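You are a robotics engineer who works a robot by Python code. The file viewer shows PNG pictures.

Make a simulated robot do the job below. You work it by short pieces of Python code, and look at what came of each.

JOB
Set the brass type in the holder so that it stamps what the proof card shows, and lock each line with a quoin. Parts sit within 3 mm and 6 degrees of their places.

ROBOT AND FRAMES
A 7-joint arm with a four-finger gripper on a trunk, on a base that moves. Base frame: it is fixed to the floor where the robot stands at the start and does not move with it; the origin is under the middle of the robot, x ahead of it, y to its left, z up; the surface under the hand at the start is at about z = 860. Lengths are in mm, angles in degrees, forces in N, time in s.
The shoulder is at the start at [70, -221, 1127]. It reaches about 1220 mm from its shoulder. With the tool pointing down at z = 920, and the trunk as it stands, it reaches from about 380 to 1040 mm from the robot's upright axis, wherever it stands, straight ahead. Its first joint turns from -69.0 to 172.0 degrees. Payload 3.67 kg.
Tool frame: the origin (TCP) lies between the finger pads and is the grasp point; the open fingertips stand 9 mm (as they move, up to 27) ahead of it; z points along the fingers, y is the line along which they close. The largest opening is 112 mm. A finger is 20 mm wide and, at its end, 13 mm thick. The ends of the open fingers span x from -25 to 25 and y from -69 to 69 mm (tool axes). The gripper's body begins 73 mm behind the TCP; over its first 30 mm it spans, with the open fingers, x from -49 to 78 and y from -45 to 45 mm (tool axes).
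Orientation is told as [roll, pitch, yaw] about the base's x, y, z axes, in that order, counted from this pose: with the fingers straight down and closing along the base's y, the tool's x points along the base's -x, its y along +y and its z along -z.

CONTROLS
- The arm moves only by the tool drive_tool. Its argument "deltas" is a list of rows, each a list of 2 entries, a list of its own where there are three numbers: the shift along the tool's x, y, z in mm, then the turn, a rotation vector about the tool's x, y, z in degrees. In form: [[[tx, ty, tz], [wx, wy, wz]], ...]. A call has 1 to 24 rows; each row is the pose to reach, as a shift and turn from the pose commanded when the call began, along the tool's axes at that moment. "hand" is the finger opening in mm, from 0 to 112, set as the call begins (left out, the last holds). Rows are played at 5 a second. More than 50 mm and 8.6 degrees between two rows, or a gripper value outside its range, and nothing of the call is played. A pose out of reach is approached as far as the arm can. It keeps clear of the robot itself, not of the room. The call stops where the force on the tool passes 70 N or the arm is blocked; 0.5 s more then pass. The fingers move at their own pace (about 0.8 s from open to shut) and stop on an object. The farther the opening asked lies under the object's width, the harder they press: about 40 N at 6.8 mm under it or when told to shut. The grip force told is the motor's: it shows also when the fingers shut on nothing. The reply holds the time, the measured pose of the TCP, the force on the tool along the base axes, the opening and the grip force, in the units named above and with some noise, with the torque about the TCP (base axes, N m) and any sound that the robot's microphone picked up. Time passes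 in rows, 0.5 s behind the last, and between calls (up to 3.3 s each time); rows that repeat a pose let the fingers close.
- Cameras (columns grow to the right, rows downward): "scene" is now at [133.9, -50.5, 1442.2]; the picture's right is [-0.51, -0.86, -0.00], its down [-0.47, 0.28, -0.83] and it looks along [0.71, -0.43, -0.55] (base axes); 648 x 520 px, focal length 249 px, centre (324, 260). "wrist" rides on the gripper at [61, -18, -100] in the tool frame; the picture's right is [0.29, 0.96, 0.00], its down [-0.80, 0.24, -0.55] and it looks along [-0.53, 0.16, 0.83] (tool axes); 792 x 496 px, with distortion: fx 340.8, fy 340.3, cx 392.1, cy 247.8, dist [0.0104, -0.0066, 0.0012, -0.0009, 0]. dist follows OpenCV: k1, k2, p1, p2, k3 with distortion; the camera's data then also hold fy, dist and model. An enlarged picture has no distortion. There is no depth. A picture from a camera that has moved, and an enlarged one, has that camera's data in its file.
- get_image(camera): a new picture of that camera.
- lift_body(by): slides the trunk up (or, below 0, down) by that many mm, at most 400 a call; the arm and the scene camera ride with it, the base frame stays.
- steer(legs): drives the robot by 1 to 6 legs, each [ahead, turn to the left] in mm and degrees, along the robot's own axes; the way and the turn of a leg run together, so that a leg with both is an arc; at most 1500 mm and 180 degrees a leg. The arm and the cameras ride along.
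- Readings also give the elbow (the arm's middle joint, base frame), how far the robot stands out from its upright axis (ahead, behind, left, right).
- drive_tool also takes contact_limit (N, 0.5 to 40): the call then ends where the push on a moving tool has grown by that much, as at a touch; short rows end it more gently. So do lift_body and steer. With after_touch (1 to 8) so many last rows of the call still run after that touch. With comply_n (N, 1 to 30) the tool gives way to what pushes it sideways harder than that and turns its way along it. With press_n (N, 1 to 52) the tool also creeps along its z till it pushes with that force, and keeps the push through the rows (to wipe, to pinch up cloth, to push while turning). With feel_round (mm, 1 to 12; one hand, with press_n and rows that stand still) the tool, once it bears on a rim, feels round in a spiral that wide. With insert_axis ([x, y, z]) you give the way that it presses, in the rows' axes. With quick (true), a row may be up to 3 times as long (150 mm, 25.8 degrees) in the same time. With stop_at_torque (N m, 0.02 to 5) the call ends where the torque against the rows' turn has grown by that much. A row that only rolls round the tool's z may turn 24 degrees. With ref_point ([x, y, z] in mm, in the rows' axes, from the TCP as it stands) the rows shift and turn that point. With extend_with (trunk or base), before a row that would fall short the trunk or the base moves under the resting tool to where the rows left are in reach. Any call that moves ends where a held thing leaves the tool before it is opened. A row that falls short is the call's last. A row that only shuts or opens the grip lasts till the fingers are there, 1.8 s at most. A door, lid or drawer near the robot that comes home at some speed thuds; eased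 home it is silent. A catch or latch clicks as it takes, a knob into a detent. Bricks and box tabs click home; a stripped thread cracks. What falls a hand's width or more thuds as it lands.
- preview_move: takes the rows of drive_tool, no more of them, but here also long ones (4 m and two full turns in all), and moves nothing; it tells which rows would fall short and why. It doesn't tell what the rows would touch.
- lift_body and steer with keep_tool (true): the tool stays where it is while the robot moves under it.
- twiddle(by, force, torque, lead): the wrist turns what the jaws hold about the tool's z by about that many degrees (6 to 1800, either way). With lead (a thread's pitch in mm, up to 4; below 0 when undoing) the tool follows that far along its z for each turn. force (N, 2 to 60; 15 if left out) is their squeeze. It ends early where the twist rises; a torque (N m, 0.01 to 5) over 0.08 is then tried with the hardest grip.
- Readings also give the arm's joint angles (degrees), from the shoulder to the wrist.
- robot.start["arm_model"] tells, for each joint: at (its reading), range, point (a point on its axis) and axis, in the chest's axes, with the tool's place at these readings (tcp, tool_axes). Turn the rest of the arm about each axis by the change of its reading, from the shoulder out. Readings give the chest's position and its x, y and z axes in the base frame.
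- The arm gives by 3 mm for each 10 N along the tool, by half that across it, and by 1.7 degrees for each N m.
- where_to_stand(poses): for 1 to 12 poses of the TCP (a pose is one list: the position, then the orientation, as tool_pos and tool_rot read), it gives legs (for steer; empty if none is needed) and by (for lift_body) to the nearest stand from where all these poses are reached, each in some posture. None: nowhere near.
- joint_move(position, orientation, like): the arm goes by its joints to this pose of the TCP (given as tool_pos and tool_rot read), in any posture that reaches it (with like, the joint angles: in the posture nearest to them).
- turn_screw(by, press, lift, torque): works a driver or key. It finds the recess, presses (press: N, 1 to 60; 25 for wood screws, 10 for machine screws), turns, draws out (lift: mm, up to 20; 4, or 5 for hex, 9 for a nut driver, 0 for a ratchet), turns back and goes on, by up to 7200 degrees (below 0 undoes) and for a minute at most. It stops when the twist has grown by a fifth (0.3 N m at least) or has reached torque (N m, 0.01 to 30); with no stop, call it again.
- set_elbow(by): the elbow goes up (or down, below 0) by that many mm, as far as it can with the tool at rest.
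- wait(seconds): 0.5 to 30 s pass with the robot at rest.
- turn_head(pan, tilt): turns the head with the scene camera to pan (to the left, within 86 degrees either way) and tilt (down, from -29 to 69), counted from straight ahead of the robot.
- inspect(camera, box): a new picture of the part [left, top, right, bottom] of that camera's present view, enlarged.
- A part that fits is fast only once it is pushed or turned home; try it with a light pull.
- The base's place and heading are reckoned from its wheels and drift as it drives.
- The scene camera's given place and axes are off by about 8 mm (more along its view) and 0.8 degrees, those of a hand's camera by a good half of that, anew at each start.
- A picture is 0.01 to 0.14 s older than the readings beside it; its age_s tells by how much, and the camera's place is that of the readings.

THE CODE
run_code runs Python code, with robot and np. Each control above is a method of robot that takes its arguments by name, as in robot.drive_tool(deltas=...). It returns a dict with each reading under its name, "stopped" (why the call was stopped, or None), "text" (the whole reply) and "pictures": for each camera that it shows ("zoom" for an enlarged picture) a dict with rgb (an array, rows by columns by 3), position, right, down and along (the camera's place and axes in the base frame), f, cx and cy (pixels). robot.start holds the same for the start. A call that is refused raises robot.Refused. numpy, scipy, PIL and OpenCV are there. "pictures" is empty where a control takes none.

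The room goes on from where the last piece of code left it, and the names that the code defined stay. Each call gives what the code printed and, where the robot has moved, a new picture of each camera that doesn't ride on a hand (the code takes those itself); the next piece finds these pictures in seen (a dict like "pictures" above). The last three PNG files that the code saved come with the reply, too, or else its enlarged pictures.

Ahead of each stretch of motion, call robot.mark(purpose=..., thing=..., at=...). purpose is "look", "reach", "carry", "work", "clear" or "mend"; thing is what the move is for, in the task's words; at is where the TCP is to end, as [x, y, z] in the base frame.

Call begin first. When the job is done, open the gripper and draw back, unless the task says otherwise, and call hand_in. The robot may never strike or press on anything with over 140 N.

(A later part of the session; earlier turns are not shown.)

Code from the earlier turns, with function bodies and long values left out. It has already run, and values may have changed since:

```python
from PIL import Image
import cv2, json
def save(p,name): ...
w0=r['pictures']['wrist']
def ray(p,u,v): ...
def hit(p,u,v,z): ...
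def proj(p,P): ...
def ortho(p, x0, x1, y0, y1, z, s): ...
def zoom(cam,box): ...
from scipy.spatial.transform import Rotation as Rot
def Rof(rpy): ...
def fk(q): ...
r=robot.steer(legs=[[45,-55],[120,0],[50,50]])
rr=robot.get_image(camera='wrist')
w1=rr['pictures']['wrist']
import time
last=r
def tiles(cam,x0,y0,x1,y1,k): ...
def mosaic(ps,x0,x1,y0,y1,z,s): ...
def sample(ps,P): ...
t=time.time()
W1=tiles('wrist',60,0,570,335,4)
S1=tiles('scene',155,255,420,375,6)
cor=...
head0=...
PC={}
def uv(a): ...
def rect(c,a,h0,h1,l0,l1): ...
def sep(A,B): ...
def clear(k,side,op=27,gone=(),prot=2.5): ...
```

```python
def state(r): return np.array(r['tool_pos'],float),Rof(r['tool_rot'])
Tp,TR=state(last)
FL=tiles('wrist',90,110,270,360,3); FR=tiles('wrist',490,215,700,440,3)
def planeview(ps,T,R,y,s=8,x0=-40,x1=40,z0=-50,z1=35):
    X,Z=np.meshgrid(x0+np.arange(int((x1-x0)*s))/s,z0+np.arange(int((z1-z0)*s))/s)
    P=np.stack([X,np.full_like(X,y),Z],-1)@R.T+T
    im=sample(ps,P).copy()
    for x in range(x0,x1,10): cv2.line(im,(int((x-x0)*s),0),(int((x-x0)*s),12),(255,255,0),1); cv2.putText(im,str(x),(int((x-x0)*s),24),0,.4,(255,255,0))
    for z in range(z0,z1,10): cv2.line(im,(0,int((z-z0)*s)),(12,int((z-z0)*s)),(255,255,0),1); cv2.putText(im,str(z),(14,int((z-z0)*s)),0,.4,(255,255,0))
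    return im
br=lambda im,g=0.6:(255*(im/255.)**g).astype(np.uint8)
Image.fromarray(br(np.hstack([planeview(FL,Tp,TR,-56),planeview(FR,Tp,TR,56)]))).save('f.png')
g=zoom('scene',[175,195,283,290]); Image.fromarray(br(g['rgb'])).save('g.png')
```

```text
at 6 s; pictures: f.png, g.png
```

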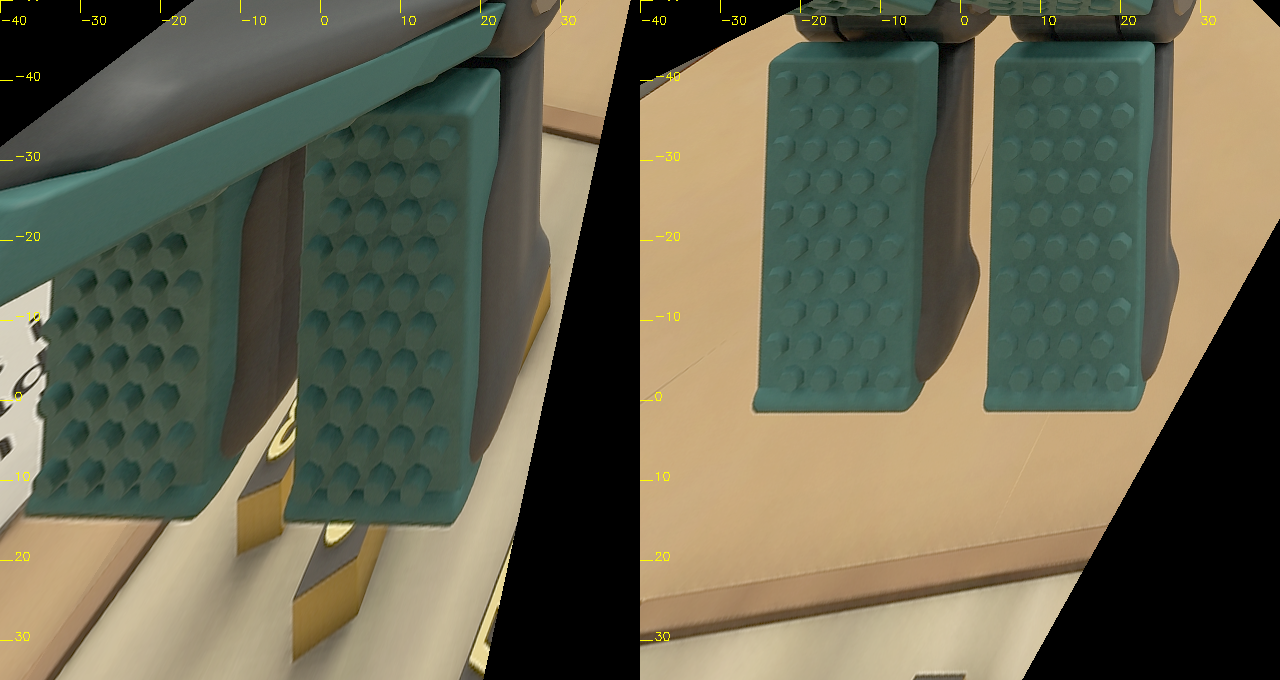

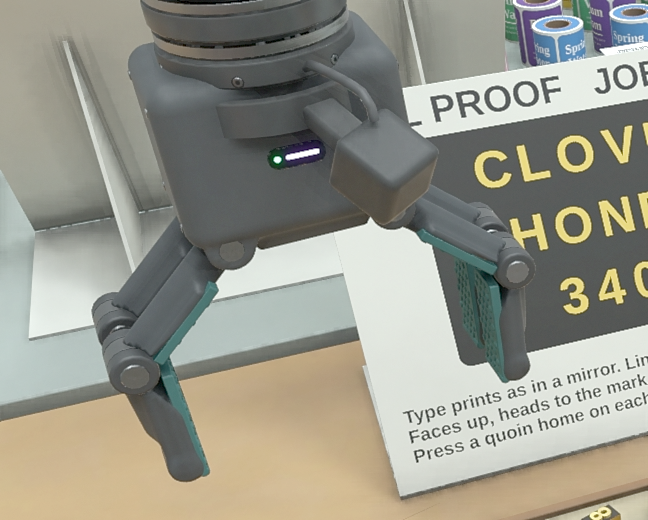

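```python
from scipy.ndimage import gaussian_filter1d, gaussian_filter
from scipy.optimize import least_squares
def patch(ps,c,a,z,hh,hl,s=10):
    # image up = head direction, image left = left of piece
    h,l=uv(a); H,L=np.meshgrid(hh-np.arange(int(2*hh*s)+1)/s,hl-np.arange(int(2*hl*s)+1)/s,indexing='ij')
    P=np.concatenate([c+H[...,None]*h+L[...,None]*l,np.full(H.shape+(1,),z)],-1)
    return sample(ps,P)
def uvd(a): a=np.radians(a); return np.array([np.cos(a),np.sin(a)]),np.array([-np.sin(a),np.cos(a)])
uv=uvd
def robline(t,d):
    best=None;n=len(t)
    if n<6: return None
    rng=np.random.default_rng(0)
    for _ in range(120):
        i,j=rng.choice(n,2,replace=False)
        if abs(t[i]-t[j])<2: continue
        m=(d[j]-d[i])/(t[j]-t[i])
        if abs(m)>0.2: continue
        inl=abs(d-d[i]-m*(t-t[i]))<0.12
        if best is None or inl.sum()>best.sum(): best=inl
    if best is None or best.sum()<5: return None
    return np.polyfit(t[best],d[best],1),best
def facefit(ps,c,a,b,w,z,rng=2.5,kind='type',s=10):
    hh,hl=b/2+6,w/2+6
    im=patch(ps,c,a,z,hh,hl,s); f=im.astype(float)
    if kind=='type': F=np.minimum(f[...,0]+np.maximum(f[...,0]-f[...,2],0),190)
    elif kind=='blank': F=-f[...,1]*1.0+np.minimum(f[...,2]-70,60).clip(0)*3
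    else: F=-f[...,0]+2*np.maximum(f[...,1]-50,0)
    F=gaussian_filter(F,0.8)
    lines=[];q=[]
    for ax,sg,half,oth in ((0,1,b/2,w/2),(1,1,w/2,b/2),(0,-1,b/2,w/2),(1,-1,w/2,b/2)):
        ts=np.arange(-oth+0.8,oth-0.79,0.3); ds=half+np.arange(-rng,rng+.001,0.05)
        T,D=np.meshgrid(ts,ds,indexing='ij')
        Hh,Ll=(sg*D,T) if ax==0 else (T,sg*D)
        pr=cv2.remap(F.astype(np.float32),((hl-Ll)*s).astype(np.float32),((hh-Hh)*s).astype(np.float32),cv2.INTER_CUBIC)
        g=gaussian_filter1d(pr,2,axis=1,order=1); tt=[];dd=[]
        for i in range(len(ts)):
            j=int(np.argmax(g[i,1:-1]))+1
            if g[i,j]<1.0: continue
            lo,hi=max(j-8,0),min(j+9,len(ds)); ww=np.maximum(g[i,lo:hi]-0.3*g[i,j],0)
            tt.append(ts[i]);dd.append((ww*ds[lo:hi]).sum()/ww.sum())
        o=robline(np.array(tt),np.array(dd))
        if o is None: return None,im,0
        (m,k),inl=o; q.append(inl.sum()/len(ts))
        lines.append((np.array([sg,-m]),k) if ax==0 else (np.array([-m,sg]),k))
    C=np.array([np.linalg.solve(np.array([lines[i][0],lines[(i+1)%4][0]]),[lines[i][1],lines[(i+1)%4][1]]) for i in range(4)])
    im=im.copy()
    for p in C: cv2.circle(im,(int(round((hl-p[1])*s)),int(round((hh-p[0])*s))),2,(255,0,0),-1)
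    h,l=uvd(a)
    return np.array([np.r_[c+p[0]*h+p[1]*l,z] for p in C]),im,min(q)   # HL, FL, FR, HR
def rectof(C):
    e1=(C[0]-C[1]+C[3]-C[2])[:2]/2; e2=(C[0]-C[3]+C[1]-C[2])[:2]/2
    b,w=np.linalg.norm(e1),np.linalg.norm(e2); d=e1*b+np.array([e2[1],-e2[0]])*w
    return dict(c=C.mean(0)[:2],a=np.degrees(np.arctan2(d[1],d[0])),b=b,w=w)
def sheet(ims,n=7):
    H=max(i.shape[0] for i in ims);W=max(i.shape[1] for i in ims)
    out=np.zeros((H*int(np.ceil(len(ims)/n)),W*min(n,len(ims)),3),np.uint8)
    for k,i in enumerate(ims): out[k//n*H:k//n*H+i.shape[0],k%n*W:k%n*W+i.shape[1]]=i
    return out
ims=[]
for k,p in PC.items():
    if k in ('8','D','A','C','U','b1','b2'): continue
    for it in range(2):
        C,im,q=facefit(W1,p['c'],p['a'],p['b'],p['w'],884,rng=2 if it==0 else 1)
        if C is None: break
        p.update(rectof(C))
    ims.append(im); print(k,p['c'].round(1),round(p['a'],1),round(p['b'],2),round(p['w'],2),round(q,2))
Image.fromarray(sheet(ims,6)).save('sheet.png')
```

```text
G [ 931.7 -173.5] 129.1 21.46 16.19 0.78
F [ 953.4 -214. ] -62.3 21.52 13.13 0.78
g [ 942.5 -244.6] 174.1 21.46 13.21 0.33
0 [ 940.1 -278.2] 37.0 18.57 12.63 0
N [ 931.6 -385.6] -11.6 21.36 15.35 1.0
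O1 [ 921.2 -416.6] 69.2 21.4 17.26 1.0
E1 [ 897.9 -217.3] -95.6 21.35 14.19 1.0
Y [ 891.  -262.7] 166.1 21.34 15.23 1.0
s1 [ 878.7 -293.5] 157.7 21.37 13.21 1.0
L [ 879.4 -348.4] 96.2 21.43 13.21 1.0
E2 [ 880.  -415.1] 77.1 21.39 14.25 1.0
V [ 884.2 -157.4] 84.0 20.61 13.29 0
s2 [ 837. -262.] -150.3 21.33 13.34 1.0
H [ 849.6 -324.4] 82.5 21.49 15.28 1.0
3 [ 846.  -354.1] 175.4 21.47 13.31 1.0
O2 [ 835.7 -396.1] 49.1 21.41 17.32 1.0
R [ 795.2 -435.8] 74.3 21.41 15.22 1.0
4 [ 783.8 -479.8] 88.5 21.4 14.2 1.0
at 6 s; pictures: sheet.png
```

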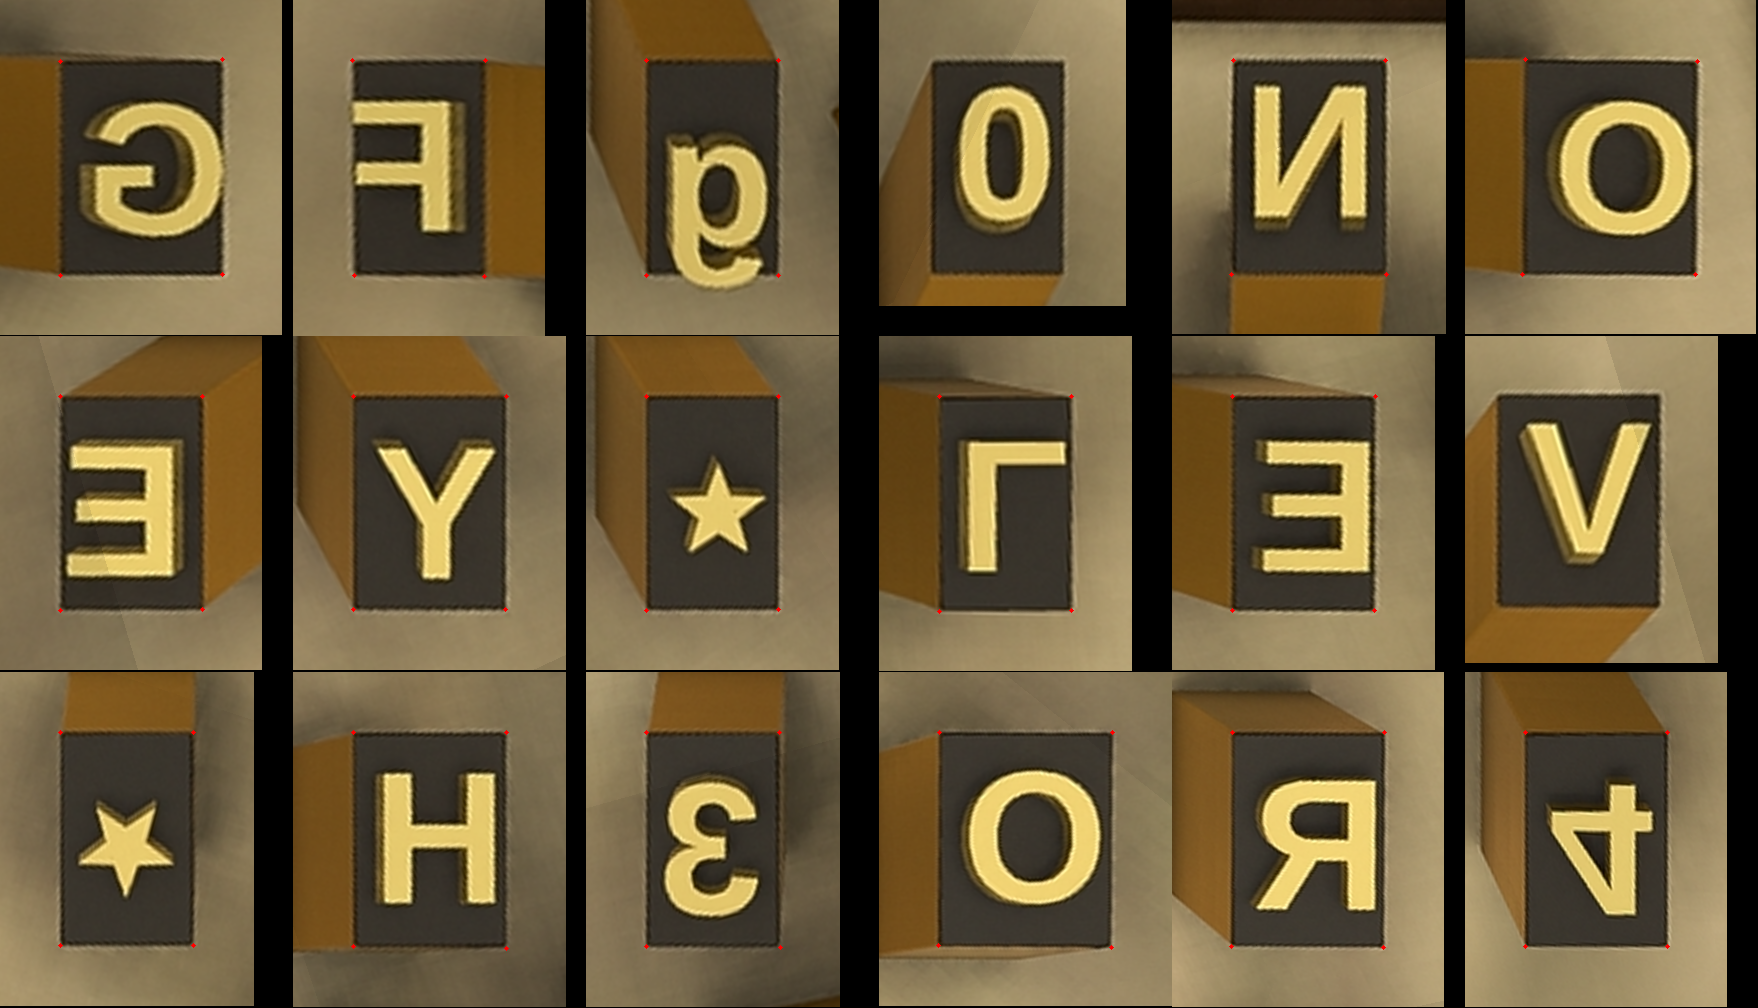

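```python
for k in ('L','s2','4'): PC[k]['a']=(PC[k]['a']+360)%360-180
PC['b1']['a']=20; PC['b1']['w']=24.5; PC['b2']['w']=24.5
for k,w in (('0',13.2),('V',16.2)):
    p=PC[k]; p['b']=21.4;p['w']=w
    for it in range(2):
        C,im,q=facefit(W1,p['c'],p['a'],p['b'],p['w'],884,rng=2.5 if it==0 else 1)
        if C is not None: p.update(rectof(C))
    print(k,p,q)
def RT(psi,al): return Rof([0,0,psi])@Rot.from_euler('y',-al,degrees=True).as_matrix()
cmdP,cmdR=state(last); cmdpsi=-5.5; cmdal=0.
LOG=[]
def rows_of(poses):
    return [[[float(x) for x in cmdR.T@(p-cmdP)],[float(x) for x in Rot.from_matrix(cmdR.T@R).as_rotvec(degrees=True)]] for p,R in poses]
def steps(poses):
    P=[cmdP]+[p for p,R in poses]; Rs=[cmdR]+[R for p,R in poses]
    return max(np.linalg.norm(P[i+1]-P[i]) for i in range(len(poses))),max(np.degrees(Rot.from_matrix(Rs[i].T@Rs[i+1]).magnitude()) for i in range(len(poses)))
def brief(r):
    return ' '.join(f"{k}={r[k]}" for k in ('t','tool_pos','tool_rot','wrist_force','wrist_torque','grip_width','grip_force','joint angles','stopped') if k in r)+''.join(f' | {k}={r[k]}' for k in r if k not in KN)
KN=set(last.keys())
def drive(poses,check=True,**kw):
    global cmdP,cmdR,last
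    rows=rows_of(poses); ds,da=steps(poses)
    if check:
        pv=robot.preview_move(deltas=rows)
        if 'every row is in reach' not in pv['text']: raise RuntimeError(pv['text'])
    if ds>49.5 or da>8.55: kw['quick']=True
    r=robot.drive_tool(deltas=rows,**kw); last=r
    if r['stopped']: cmdP,cmdR=state(r)
    else: cmdP,cmdR=poses[-1][0].copy(),poses[-1][1].copy()
    LOG.append((cmdP.copy(),cmdR.copy(),{k:v for k,v in r.items() if k!='pictures'}))
    p,R=state(r)
    print(brief(r)); print('   err',(p-cmdP).round(2),Rot.from_matrix(R@cmdR.T).as_rotvec(degrees=True).round(2),'steps',round(ds,1),round(da,1),len(rows))
    return r
def ease(n,k=0.25):
    t=np.arange(1,n+1)/n; v=1/(1-k)
    return np.where(t<k,v*t*t/(2*k),np.where(t>1-k,1-v*(1-t)**2/(2*k),v*(t-k/2)))
robot.mark(purpose='reach',thing='type C',at=[825,-420,1030])
P1=np.array([825,-420,1030.])
poses=[(cmdP+(P1-cmdP)*s,RT(-5.5+100.5*s,10*s)) for s in ease(15,0.18)]
r=drive(poses,hand=30)
rr=robot.get_image(camera='wrist'); w2=rr['pictures']['wrist']; save(w2,'w2.png')
```

```text
0 {'c': array([ 938.65929285, -278.69771164]), 'a': np.float64(36.69841200607712), 'b': np.float64(21.274933030749345), 'w': np.float64(13.20885045918341)} 1.0
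V {'c': array([ 882.93145713, -157.39316072]), 'a': np.float64(83.82750315390486), 'b': np.float64(21.15423744223923), 'w': np.float64(16.172316557791966)} 1.0
t=10.3 tool_pos=[824.5, -419.3, 1030.8] tool_rot=[0.0, -10.0, 95.0] wrist_force=[0.0, -0.4, -0.4] wrist_torque=[0.01, 0.0, -0.01] grip_width=29.7 grip_force=0.0 joint angles=[143.6, 34.9, 29.6, 108.3, -42.0, -56.8, -65.7] stopped=None | joints allow a turn about the tool's z of=[240.0, -120.0]
   err [-0.5  0.7  0.8] [ 0. -0.  0.] steps 13.0 8.2 15
at 10 s; pictures: scene, w2.png
```

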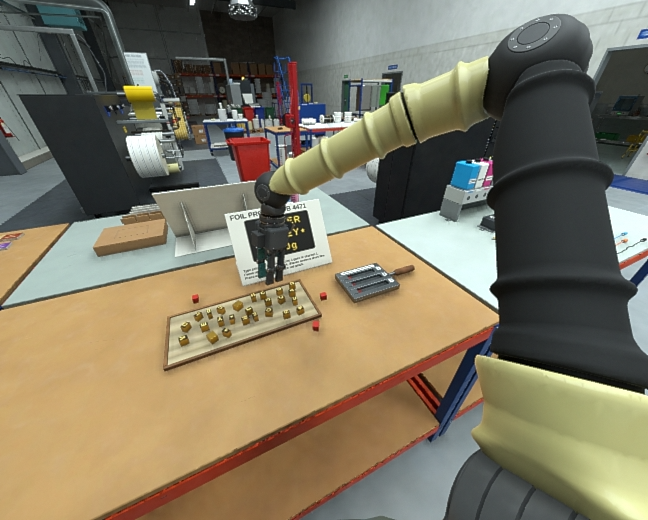

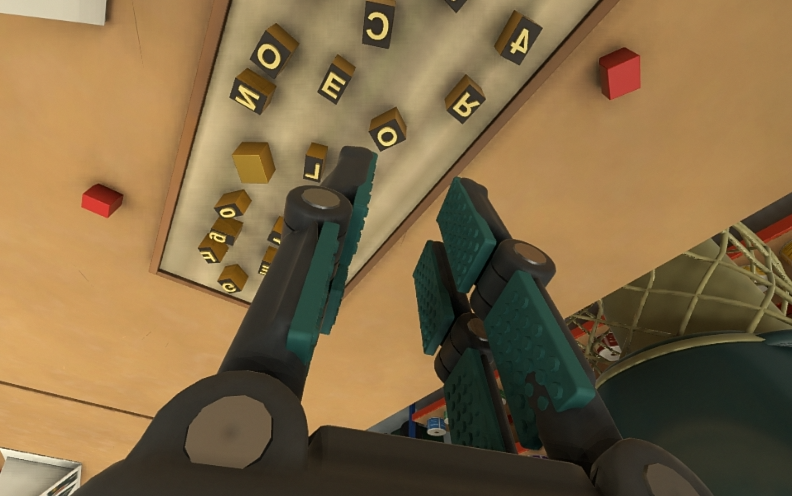

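```python
W2=tiles('wrist',190,0,560,215,4)
Q2=[zoom('wrist',[555,30,687,113]),zoom('wrist',[40,160,172,243])]
FT2=[zoom('wrist',[320,125,518,249]),zoom('wrist',[320,225,518,349])]
T2=state(last)
print(np.array([p['position'] for p in W2]), np.array([p['along'] for p in W2]))
print(np.array([p['position'] for p in W1]))
save(FT2[0],'f1.png')
Image.fromarray(mosaic(W2,740,1000,-530,-190,889,4)).save('o1.png')
Image.fromarray(mosaic(W1,740,1000,-530,-190,889,4)).save('o2.png')
```

```text
[[ 851.2 -494.8 1118.2]
 [ 851.2 -494.8 1118.2]
 [ 851.2 -494.8 1118.2]
 [ 851.2 -494.8 1118.2]
 [ 851.2 -494.8 1118.2]
 [ 851.2 -494.8 1118.2]] [[-0.2167  0.6505 -0.7279]
 [-0.2167  0.6505 -0.7279]
 [-0.2167  0.6505 -0.7279]
 [-0.2167  0.6505 -0.7279]
 [-0.2167  0.6505 -0.7279]
 [-0.2167  0.6505 -0.7279]]
[[ 702.8 -323.9 1230.6]
 [ 702.8 -323.9 1230.6]
 [ 702.8 -323.9 1230.6]
 [ 702.8 -323.9 1230.6]
 [ 702.8 -323.9 1230.6]
 [ 702.8 -323.9 1230.6]
 [ 702.8 -323.9 1230.6]
 [ 702.8 -323.9 1230.6]
 [ 702.8 -323.9 1230.6]
 [ 702.8 -323.9 1230.6]
 [ 702.8 -323.9 1230.6]
 [ 702.8 -323.9 1230.6]]
at 10 s; pictures: f1.png, o1.png, o2.png
```

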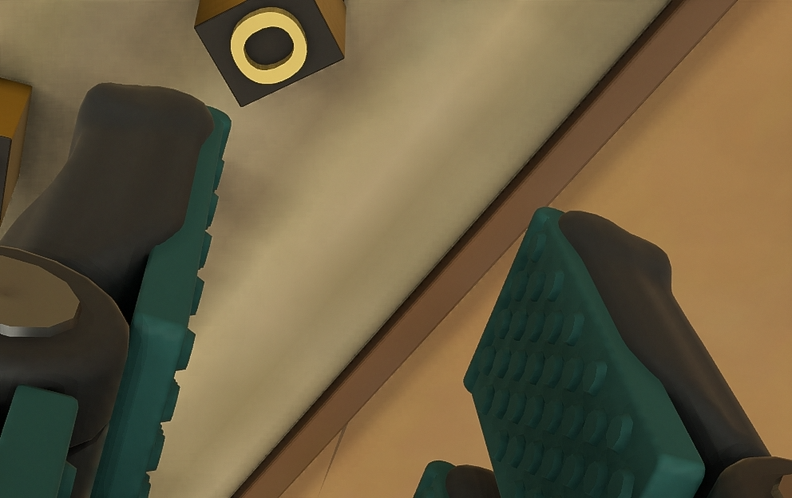

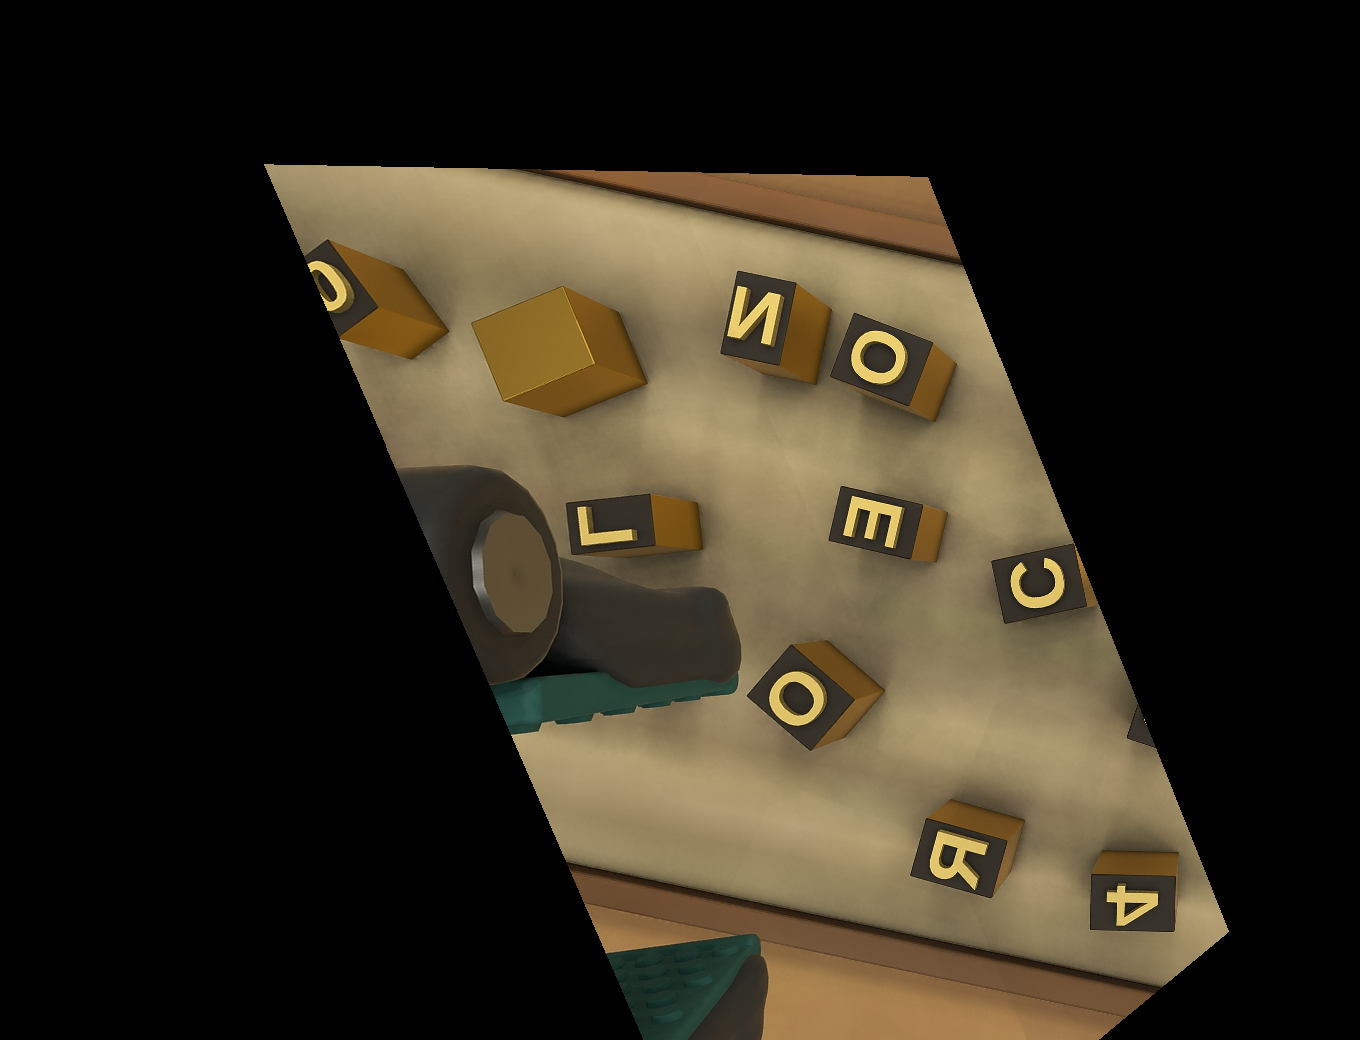

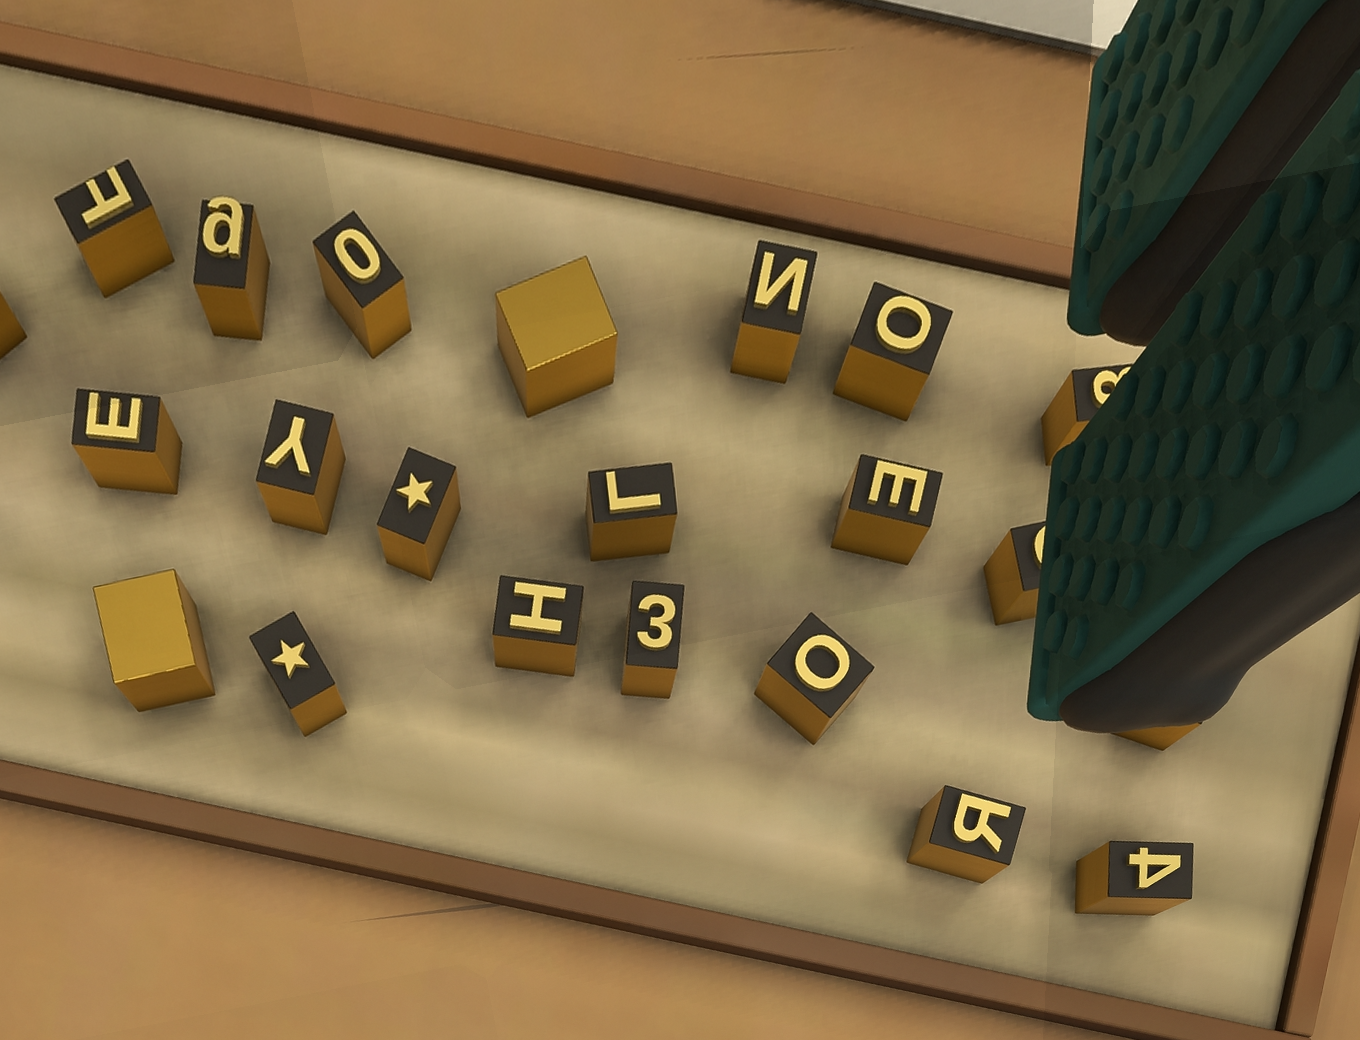

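```python
def camR(p):
    M=np.array([p['right'],p['down'],p['along']],float).T
    U,_,Vt=np.linalg.svd(M); return U@Vt
DEL=np.zeros(6)
def cpose(p,d=None):
    d=DEL if d is None else d
    R=camR(p); return np.array(p['position'])+R@d[:3], R@Rot.from_rotvec(d[3:],degrees=True).as_matrix()
def corr(ps,d=None):
    out=[]
    for p in ps:
        o,R=cpose(p,d); q=dict(p); q.update(position=o,right=R[:,0],down=R[:,1],along=R[:,2]); out.append(q)
    return out
def nrm(p,P):
    Q=(np.asarray(P)-p['position'])@camR(p); return Q[...,:2]/Q[...,2:]
VIEWS={}; OBS={}
def observe(name,ps,keys,z,off=(0,0),rng=2.5,show=True,useD=None):
    VIEWS[name]=ps; cp=corr(ps,useD); ims=[]
    for k in keys:
        p=dict(PC[k]); p['c']=p['c']+off; b0,w0=p['b'],p['w']
        for it in range(2):
            C,im,q=facefit(cp,p['c'],p['a'],p['b'],p['w'],z,rng=rng if it==0 else 0.8)
            if C is None: break
            p.update(rectof(C))
        ok=C is not None and q>0.3 and abs(p['b']-b0)<1 and abs(p['w']-w0)<1.5
        ims.append(im); print(name,k,p['c'].round(2),round(p['a'],1),round(p['b'],2),round(p['w'],2),round(q,2),ok)
        if ok: OBS[(name,k)]=nrm(cp[0],C)
    if show: Image.fromarray(sheet(ims,6)).save('sheet.png')
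import io,contextlib
with contextlib.redirect_stdout(io.StringIO()):
    observe('W1',W1,[k for k in PC if k not in ('8','D','A','C','U','b1','b2')],884,rng=1,show=False)
old={k:dict(v) for k,v in PC.items()}
for k,(a,b) in {'N':(758,318),'O1':(882,359),'L':(611,524),'E2':(876,524),'C':(1039,584),'O2':(801,697),'R':(959,858),'4':(1133,903)}.items():
    PC[k]['c']=np.array([1000-b/4,-190-a/4])
PC['C'].update(a=101.5,b=21.3,w=16.2)
observe('W2',W2,['N','O1','L','E2','C','O2','R','4'],889,rng=1.5)
# fingertip observations (open hand), in the nominal camera frame
Tp1,TR1=np.array([764.9,-311.1,1131.1]),Rof([0,0,-5.5])
tips=[((25,-56),(16.7,15.6)),((5,-56),(-4.4,15.2)),((-5,-56),(-15.3,14.9)),((-25,-56),(-36.7,14.6)),((25,56),(22.3,1.4)),((5,56),(3.0,1.4)),((-5,56),(-6.6,1.5)),((-25,56),(-25.9,1.5))]
TIPO=[(a,nrm(W1[0],Tp1+TR1@np.array([b[0],a[1],b[1]]))) for a,b in tips]
Mt=[];Mr=[]
for p,(T,R) in ((w0,state(robot.start)),(W1[0],(Tp1,TR1)),(W2[0],T2)):
    Mt.append(R.T@(p['position']-T)); Mr.append(R.T@camR(p))
print(np.array(Mt).round(2)); print([Rot.from_matrix(m).as_rotvec(degrees=True).round(2) for m in Mr])
MT=np.mean(Mt,0); MR=Rot.from_matrix(np.array(Mr)).mean().as_matrix()
WID={'G':16,'F':13,'g':13,'0':13,'N':15,'O1':17,'E1':14,'Y':15,'s1':13,'L':13,'E2':14,'V':16,'s2':13,'H':15,'3':13,'O2':17,'R':15,'4':14,'C':16,'8':13,'D':15,'A':16,'U':15,'b1':24.5,'b2':24.5}
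def corners(c,a,b,w,z):
    h,l=uvd(a); return np.array([np.r_[c+h*s*b/2+l*t*w/2,z] for s,t in ((1,1),(-1,1),(-1,-1),(1,-1))])
def BA(sp=0.15,sr=0.03):
    global DEL,ZT
    ks=sorted({k for _,k in OBS}); vs=sorted({v for v,_ in OBS})
    def un(x): return x[:6],x[6],x[7],x[8],x[9:11],x[11:14],x[14:14+3*len(ks)].reshape(-1,3),x[14+3*len(ks):].reshape(-1,6)
    def f(x):
        d,z,sc,bi,sl,tp,pc,vn=un(x); res=[]; cams={}
        for i,v in enumerate(vs):
            o,R=cpose(VIEWS[v][0],d); cams[v]=(o+vn[i,:3],Rot.from_rotvec(vn[i,3:],degrees=True).as_matrix()@R)
        for (v,k),ob in OBS.items():
            c=pc[ks.index(k)]; P=corners(c[:2],c[2],21*sc+bi,WID[k]*sc+bi,z+sl@(c[:2]-[880,-350]))
            o,R=cams[v]; Q=(P-o)@R; res.append(((Q[:,:2]/Q[:,2:]-ob)*Q[:,2:]).ravel()/0.07)
        o=MT+MR@d[:3]; R=MR@Rot.from_rotvec(d[3:],degrees=True).as_matrix()
        for (x_,y_),ob in TIPO:
            P=np.array([np.sign(x_)*(15+tp[0]*(1 if abs(x_)>15 else -1)),np.sign(y_)*tp[1],tp[2]]); Q=(P-o)@R
            res.append((Q[:2]/Q[2]-ob)*Q[2]/0.4)
        res+= [d[:3]/4,d[3:]/0.5,[(sc-1)/0.01,bi/0.2],sl/0.001,(tp-[10,56,9])/[0.5,0.7,1.0],(vn/np.array([sp]*3+[sr]*3)).ravel()]
        return np.concatenate(res)
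    x0=np.r_[DEL,889,1,0,0,0,10,56,9,np.concatenate([np.r_[PC[k]['c'],PC[k]['a']] for k in ks]),np.zeros(6*len(vs))]
    s=least_squares(f,x0,loss='soft_l1',x_scale='jac'); d,z,sc,bi,sl,tp,pc,vn=un(s.x)
    sd=np.sqrt(np.diag(np.linalg.inv(s.jac.T@s.jac)))
    DEL=d.copy(); ZT=z
    for k,c in zip(ks,pc): PC[k].update(c=c[:2].copy(),a=c[2],b=21,w=WID[k])
    print('DEL',d.round(2),'sd',sd[:7].round(2),'ztop',round(z,2),'scale',round(sc,4),'bias',round(bi,2),'slope',sl.round(4),'tip',tp.round(2),'rms',np.sqrt(np.mean(s.fun**2)).round(2))
    print('cam in tool',(MT+MR@d[:3]).round(2)); print(dict(zip(vs,vn.round(2).tolist())))
    return dict(zip(vs,vn))
vn=BA()
for k,p in PC.items(): print(k,p['c'].round(1),round(p['a'],1))
```

```text
W2 N [ 920.57 -379.49] -11.7 21.25 15.18 1.0 True
W2 O1 [ 910.24 -410.26] 69.3 21.26 17.2 1.0 True
W2 L [ 869.04 -342.56] -83.7 21.25 13.17 1.0 True
W2 E2 [ 869.45 -408.85] 77.0 21.21 14.18 1.0 True
W2 C [ 854.21 -449.65] 102.0 21.21 16.17 1.0 True
W2 O2 [ 825.69 -390.08] 49.3 21.24 17.16 1.0 True
W2 R [ 785.56 -429.59] 74.4 21.2 15.09 1.0 True
W2 4 [ 774.37 -473.08] -91.4 21.21 14.06 1.0 True
[[  59.83  -19.02 -100.34]
 [  60.59  -18.69  -99.5 ]
 [  61.18  -20.02  -99.54]]
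[array([-28.72, -21.39,  71.02]), array([-29.  , -21.41,  71.19]), array([-28.9 , -21.44,  71.21])]
DEL [-1.7  -5.44  0.49  0.11  0.29 -0.05] sd [0.3  0.59 1.09 0.06 0.09 0.11 1.01] ztop 888.24 scale 0.9969 bias -0.05 slope [0.0011 0.0004] tip [ 9.92 55.86  8.69] rms 0.54
cam in tool [ 64.13 -22.09 -96.37]
{'W1': [0.03, 0.02, 0.01, 0.0, -0.01, 0.02], 'W2': [-0.03, -0.02, -0.01, -0.01, 0.0, -0.01]}
G [ 921.3 -177.4] 129.2
F [ 942.5 -216.9] -62.2
g [ 932.  -246.8] 174.3
0 [ 928.3 -280.2] 36.9
b1 [ 925.5 -329.6] 20
N [ 921.6 -384.6] -11.4
O1 [ 911.5 -414.8] 69.5
E1 [ 888.4 -220.3] -95.4
Y [ 881.8 -264.7] 166.3
s1 [ 869.9 -294.9] 157.9
L [ 870.7 -348.5] -83.6
E2 [ 871.4 -413.5] 77.2
V [ 873.7 -161.7] 83.9
b2 [ 845.7 -224.6] 101.7
s2 [ 829.1 -264.1] 29.9
H [ 841.6 -325.1] 82.7
3 [ 838.1 -354.1] 175.6
O2 [ 828.2 -395.2] 49.4
R [ 788.8 -434.2] 74.5
4 [ 777.8 -477.1] -91.2
8 [ 905.3 -470.4] 93.7
D [ 907.7 -521.2] 86.7
A [ 875.1 -501. ] -98.9
C [ 856.6 -453.7] 102.2
U [ 834.7 -488.9] -17.1
at 10 s; pictures: sheet.png
```

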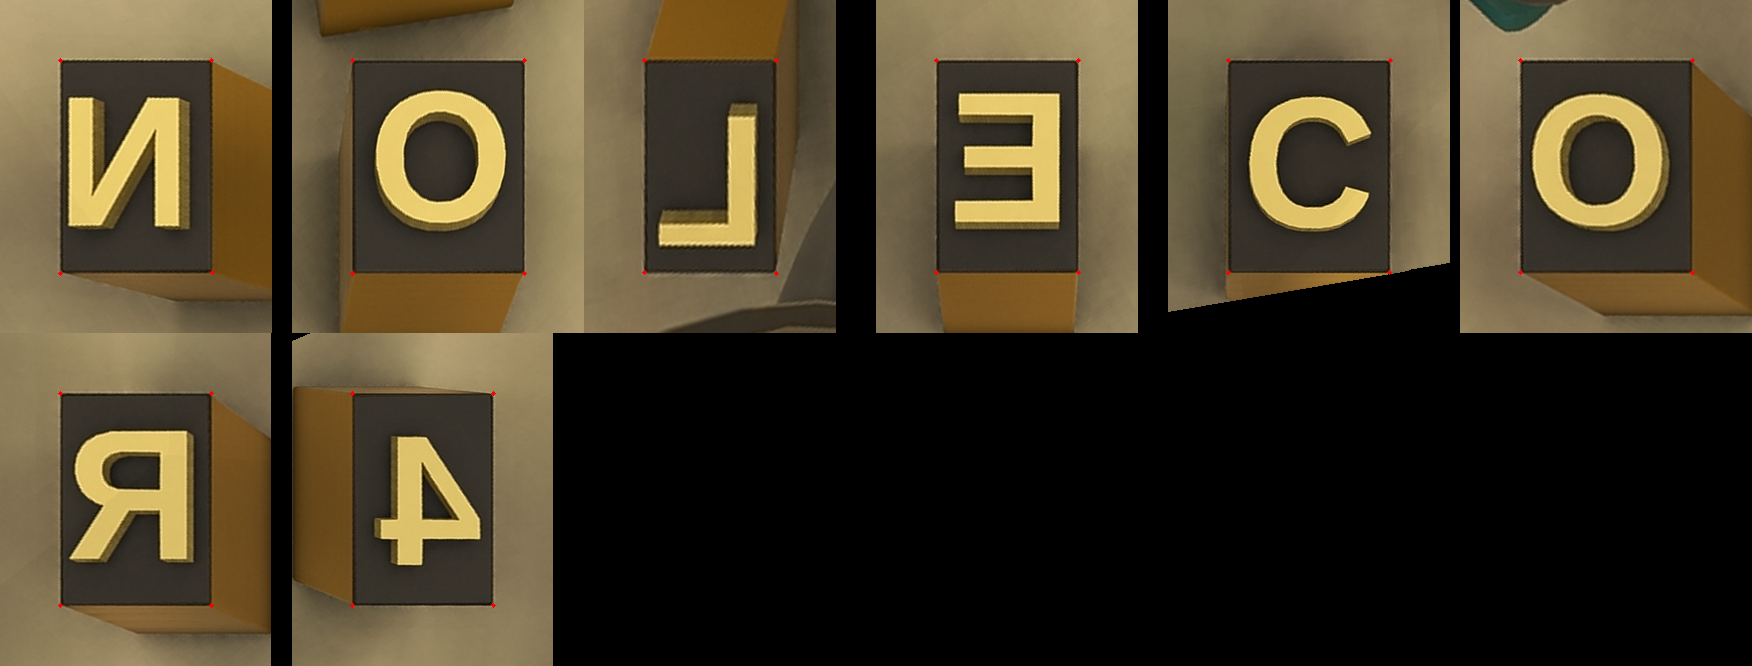

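```python
PC['C']['a']-=180
for k in ('8','D','A','U'): PC[k]['c']=PC[k]['c']+[-8,2.0]; PC[k]['w']=WID[k]
def toolof(p):
    R=camR(p)@MR.T; return np.array(p['position'])-R@MT, R     # p: uncorrected picture
def planeX(ps,x,s=12,y0=-40,y1=40,z0=-15,z1=45):
    T,R=toolof(ps[0])
    Y,Z=np.meshgrid(y0+np.arange(int((y1-y0)*s))/s,z0+np.arange(int((z1-z0)*s))/s)
    im=br(sample(corr(ps),np.stack([np.full_like(Y,x),Y,Z],-1)@R.T+T),0.7).copy()
    for y in range(y0,y1,5): cv2.line(im,(int((y-y0)*s),0),(int((y-y0)*s),12),(255,255,0),1); cv2.putText(im,str(y),(int((y-y0)*s),24),0,.4,(255,255,0))
    for z in range(z0,z1,5): cv2.line(im,(0,int((z-z0)*s)),(12,int((z-z0)*s)),(255,255,0),1); cv2.putText(im,str(z),(14,int((z-z0)*s)),0,.4,(255,255,0))
    return im
Image.fromarray(planeX(FT2,25)).save('f.png')
T,R=toolof(FT2[0]); Image.fromarray(br(planeview(corr(FT2),T,R,14.85,s=10,z0=-25,z1=40))).save('g.png')
def sideview(ps,c,a,half,zc,s=12,hw=18,z0=852,z1=896):
    # vertical plane whose outward normal has direction a, at distance half from c
    n,l=uvd(a); L,Z=np.meshgrid(-hw+np.arange(int(2*hw*s))/s,z1-np.arange(int((z1-z0)*s))/s)
    P=np.concatenate([c+n*half+L[...,None]*l,Z[...,None]],-1); im=sample(ps,P).copy()
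    for z in range(z0,z1,2): cv2.line(im,(0,int((z1-z)*s)),(10,int((z1-z)*s)),(0,0,255),1); cv2.putText(im,str(z),(12,int((z1-z)*s)+4),0,.35,(0,0,255))
    for y in range(-15,16,5): cv2.line(im,(int((y+hw)*s),0),(int((y+hw)*s),10),(0,0,255),1)
    return im
c2=corr(W2); c1=corr(W1)
# blank b1: triangulate its top corners from the two views
def tri(obs):
    A=np.zeros((3,3));b=np.zeros(3)
    for o,d in obs:
        d=d/np.linalg.norm(d); M=np.eye(3)-np.outer(d,d); A+=M;b+=M@o
    X=np.linalg.solve(A,b); return X,[round(np.linalg.norm(np.cross(X-o,d/np.linalg.norm(d))),2) for o,d in obs]
def oray(p,P):
    n=nrm(p,P); o,R=cpose(p); return o,R@np.r_[n,1]
for a,b in (((586,256),(563,287)),((617,334),(595,363)),((528,370),(504,401)),((495,291),(471,323)),((614,380),(648,382)),((529,416),(565,417))):
    print(tri([oray(W1[0],[1000-a[1]/4,-190-a[0]/4,889]),oray(W2[0],[1000-b[1]/4,-190-b[0]/4,889])]))
Image.fromarray(sheet([sideview(c2,PC['N']['c'],PC['N']['a']-90,7.5,0),sideview(c1,PC['N']['c'],PC['N']['a']+180,10.5,0),sideview(c2,PC['L']['c'],PC['L']['a'],10.5,0)])).save('s.png')
```

```text
(array([ 928.77229053, -336.92311844,  888.67059685]), [np.float64(0.01), np.float64(0.01)])
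(array([ 910.10620306, -344.60058938,  888.13187707]), [np.float64(0.22), np.float64(0.22)])
(array([ 900.67237038, -322.64458339,  888.71007762]), [np.float64(0.08), np.float64(0.08)])
(array([ 919.88084408, -314.49231442,  888.84098483]), [np.float64(0.11), np.float64(0.11)])
(array([ 910.27217116, -345.03095539,  868.08013115]), [np.float64(0.02), np.float64(0.02)])
(array([ 900.84473084, -322.77248893,  867.96473695]), [np.float64(0.04), np.float64(0.04)])
at 10 s; pictures: f.png, g.png, s.png
```

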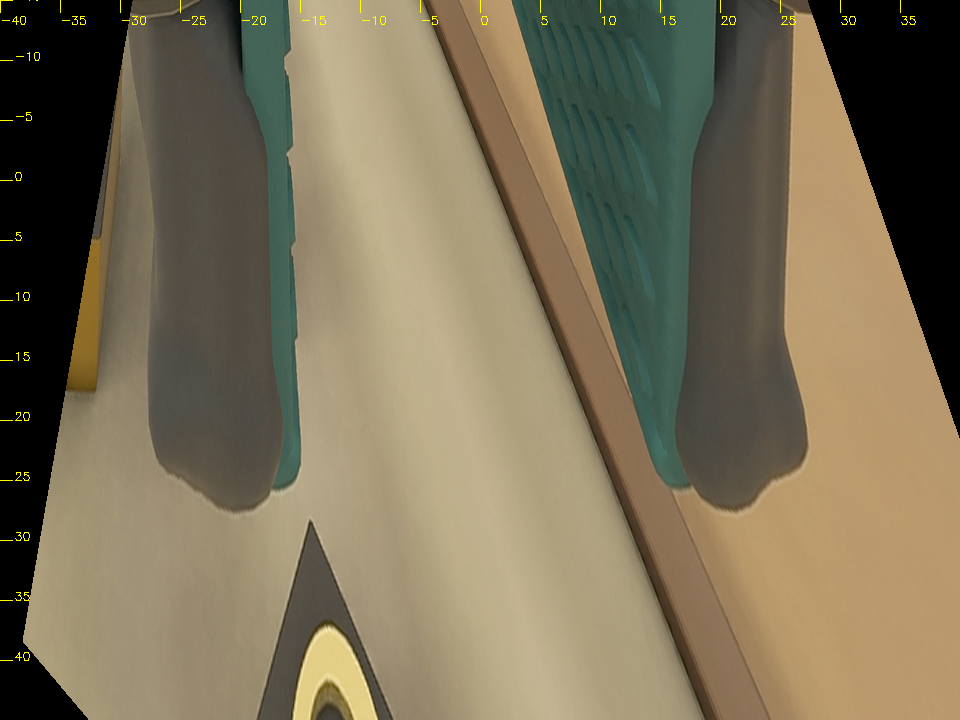

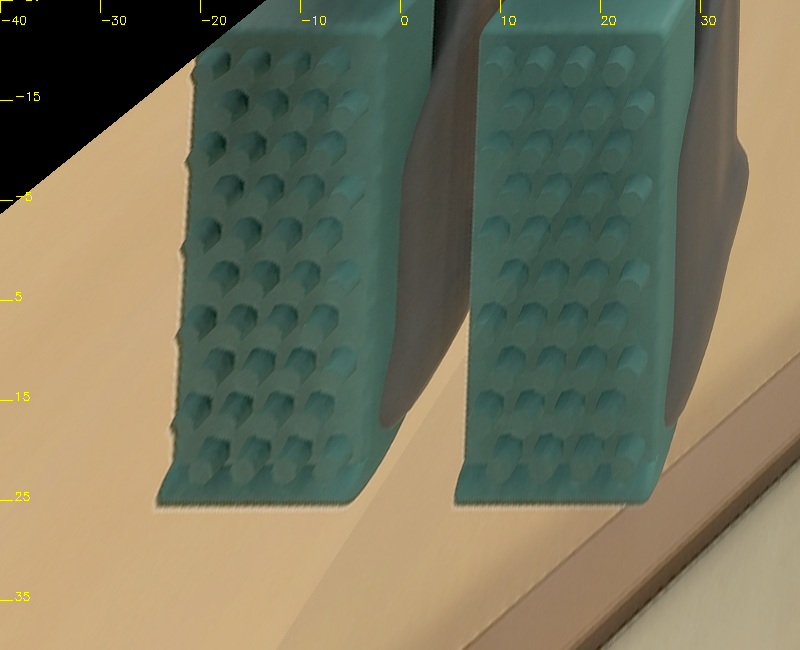

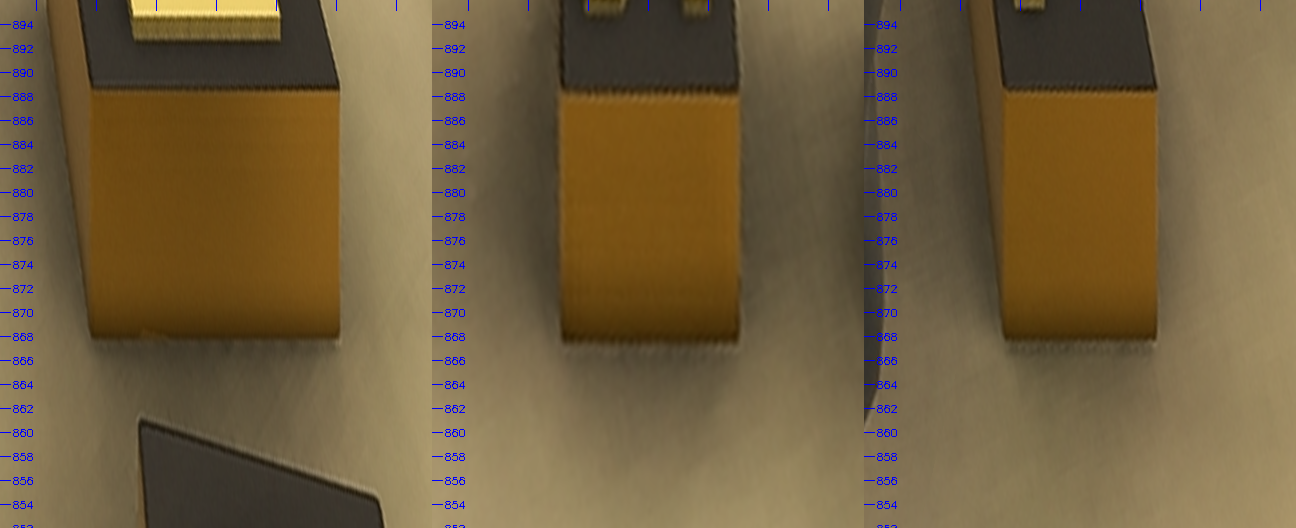

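```python
PC['b1'].update(c=np.array([914.85,-329.65]),a=22.5,b=21,w=24)
Pb=np.array([hit(c1[0],*proj(W1[0],[1000-b/4,-190-a/4,889]),888.4) for a,b in ((175,569),(196,665),(114,682),(93,587))])
print(Pb.round(1),np.linalg.norm(Pb[1]-Pb[0]),np.linalg.norm(Pb[3]-Pb[0]))
e=(Pb[3]-Pb[0]+Pb[2]-Pb[1]); PC['b2'].update(c=Pb.mean(0)[:2],a=np.degrees(np.arctan2(e[1],e[0])),b=21,w=24); print(PC['b2'])
ZPAD=25.5
def grasp_pose(c,a,w,ztop,al,depth=6.8):
    off=depth*np.tan(np.radians(al))+(1.0 if al>5 else 1.5)
    if w>20: off=max(off,(w-20)/2+0.5)
    R=RT(a+90,al); h,l=uvd(a)
    K=np.r_[c-l*(w/2-off),ztop-depth]
    return K-R@np.array([25,0,ZPAD]),R
def fingerpts(op):
    xs=np.r_[np.linspace(5,25,11),np.linspace(-25,-5,11)]; pts=[]
    for y,z in ((0,25.5),(2,26),(4,27.5),(7,27.5),(10,25.5),(12.5,24),(12.8,20),(12.8,15),(0,20),(0,15)):
        for s in (1,-1): pts+=[[x,s*(op/2+y),z] for x in xs]
    return np.array(pts)
def boxd(P,q,ztop):
    h,l=uvd(q['a']); d=P[:,:2]-q['c']; H=abs(d@h);L=abs(d@l); out=[]
    for hb,hw,zt in ((10.5,q['w']/2,ztop),(7,q['w']/2-1.5,ztop+2)):
        v=np.stack([H-hb,L-hw,P[:,2]-zt],1); out.append(np.linalg.norm(np.maximum(v,0),axis=1)+np.minimum(v.max(1),0))
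    return np.min(out)
def clr(k,flip,al,gone,op=26):
    p=PC[k]; T,R=grasp_pose(p['c'],p['a']+180*flip,p['w'],ZT,al); P=fingerpts(op)@R.T+T
    d={j:boxd(P,q,ZT) for j,q in PC.items() if j!=k and j not in gone}; j=min(d,key=d.get); return round(d[j],1),j
SYM={'O1','O2','H','N','0','b1','b2'}
def show(order):
    gone=set()
    for k in order:
        for flip in ((0,1) if k in SYM else (0,)):
            psi=(PC[k]['a']+180*flip+90+102.5)%360-102.5
            print(k,flip,'psi',round(psi),[(al,*[str(x) for x in clr(k,flip,al,gone)]) for al in (0,12,18,24)])
        gone.add(k)
show(['C','L','O2','V','E2','R','b1','3','4','0','g','b2','s2','H','O1','N','E1','Y','s1'])
```

```text
[[ 851.4 -235.3  888.4]
 [ 827.6 -240.6  888.4]
 [ 823.4 -220.3  888.4]
 [ 846.9 -215.   888.4]] 24.338249285312806 20.826001373043237
{'c': array([ 837.30988071, -227.80562391]), 'a': np.float64(102.14523734726711), 'b': 21, 'w': 24}
C 0 psi 12 [(0, '-6.2', '8'), (12, '-2.0', '8'), (18, '1.1', '8'), (24, '4.1', 'E2')]
L 0 psi 6 [(0, '-8.6', 'b1'), (12, '-1.6', 'b1'), (18, '2.2', 'b1'), (24, '6.0', 'b1')]
O2 0 psi 139 [(0, '0.8', '3'), (12, '1.4', '3'), (18, '4.0', '3'), (24, '6.2', '3')]
O2 1 psi -41 [(0, '-6.8', 'E2'), (12, '-1.2', 'E2'), (18, '2.7', 'E2'), (24, '6.8', 'E2')]
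V 0 psi 174 [(0, '21.8', 'E1'), (12, '21.7', 'E1'), (18, '21.5', 'E1'), (24, '21.4', 'E1')]
E2 0 psi 167 [(0, '18.2', '3'), (12, '19.2', '3'), (18, '21.1', '3'), (24, '22.7', '3')]
R 0 psi 165 [(0, '6.6', '4'), (12, '6.6', '4'), (18, '6.6', '4'), (24, '6.6', '4')]
b1 0 psi 112 [(0, '-4.8', '0'), (12, '1.7', '0'), (18, '4.9', '0'), (24, '8.4', '0')]
b1 1 psi -68 [(0, '1.0', 'N'), (12, '2.3', 'N'), (18, '6.9', 'N'), (24, '11.4', 'N')]
3 0 psi -94 [(0, '14.1', 'H'), (12, '13.4', 'H'), (18, '13.1', 'H'), (24, '12.8', 'H')]
4 0 psi -1 [(0, '-2.2', 'U'), (12, '0.9', 'U'), (18, '5.5', 'U'), (24, '8.9', 'U')]
0 0 psi 127 [(0, '-6.4', 'g'), (12, '-3.9', 'g'), (18, '-1.4', 'g'), (24, '1.3', 'g')]
0 1 psi -53 [(0, '7.6', 'g'), (12, '7.2', 'g'), (18, '6.8', 'g'), (24, '6.5', 'g')]
g 0 psi -96 [(0, '11.0', 'Y'), (12, '11.3', 'Y'), (18, '11.3', 'Y'), (24, '11.6', 'Y')]
b2 0 psi 192 [(0, '-1.1', 's2'), (12, '-0.5', 's2'), (18, '0.2', 's2'), (24, '1.6', 's2')]
b2 1 psi 12 [(0, '-0.8', 's2'), (12, '-1.0', 's2'), (18, '-1.0', 's2'), (24, '-1.0', 's2')]
s2 0 psi 120 [(0, '18.7', 'Y'), (12, '18.2', 'Y'), (18, '17.9', 'Y'), (24, '17.7', 'Y')]
H 0 psi 173 [(0, '7.7', 's1'), (12, '7.5', 's1'), (18, '7.2', 's1'), (24, '6.9', 's1')]
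H 1 psi -7 [(0, '-0.9', 's1'), (12, '1.5', 's1'), (18, '3.5', 's1'), (24, '4.7', 's1')]
O1 0 psi 159 [(0, '-2.1', 'N'), (12, '-2.2', 'N'), (18, '-1.7', 'N'), (24, '-1.4', 'N')]
O1 1 psi -21 [(0, '-2.1', 'N'), (12, '-2.0', 'N'), (18, '-1.9', 'N'), (24, '-1.8', 'N')]
N 0 psi 79 [(0, '42.0', 's1'), (12, '42.8', 's1'), (18, '44.1', 's1'), (24, '46.2', 's1')]
N 1 psi -101 [(0, '32.5', '8'), (12, '32.9', '8'), (18, '34.3', '8'), (24, '36.4', '8')]
E1 0 psi -5 [(0, '-1.4', 'F'), (12, '2.2', 'F'), (18, '6.7', 'F'), (24, '10.8', 'F')]
Y 0 psi 256 [(0, '-2.3', 's1'), (12, '-0.1', 's1'), (18, '2.3', 's1'), (24, '4.7', 's1')]
s1 0 psi 248 [(0, '84.3', 'F'), (12, '83.2', 'F'), (18, '82.9', 'F'), (24, '82.6', 'F')]
at 10 s; pictures: none, as the robot has not moved
```

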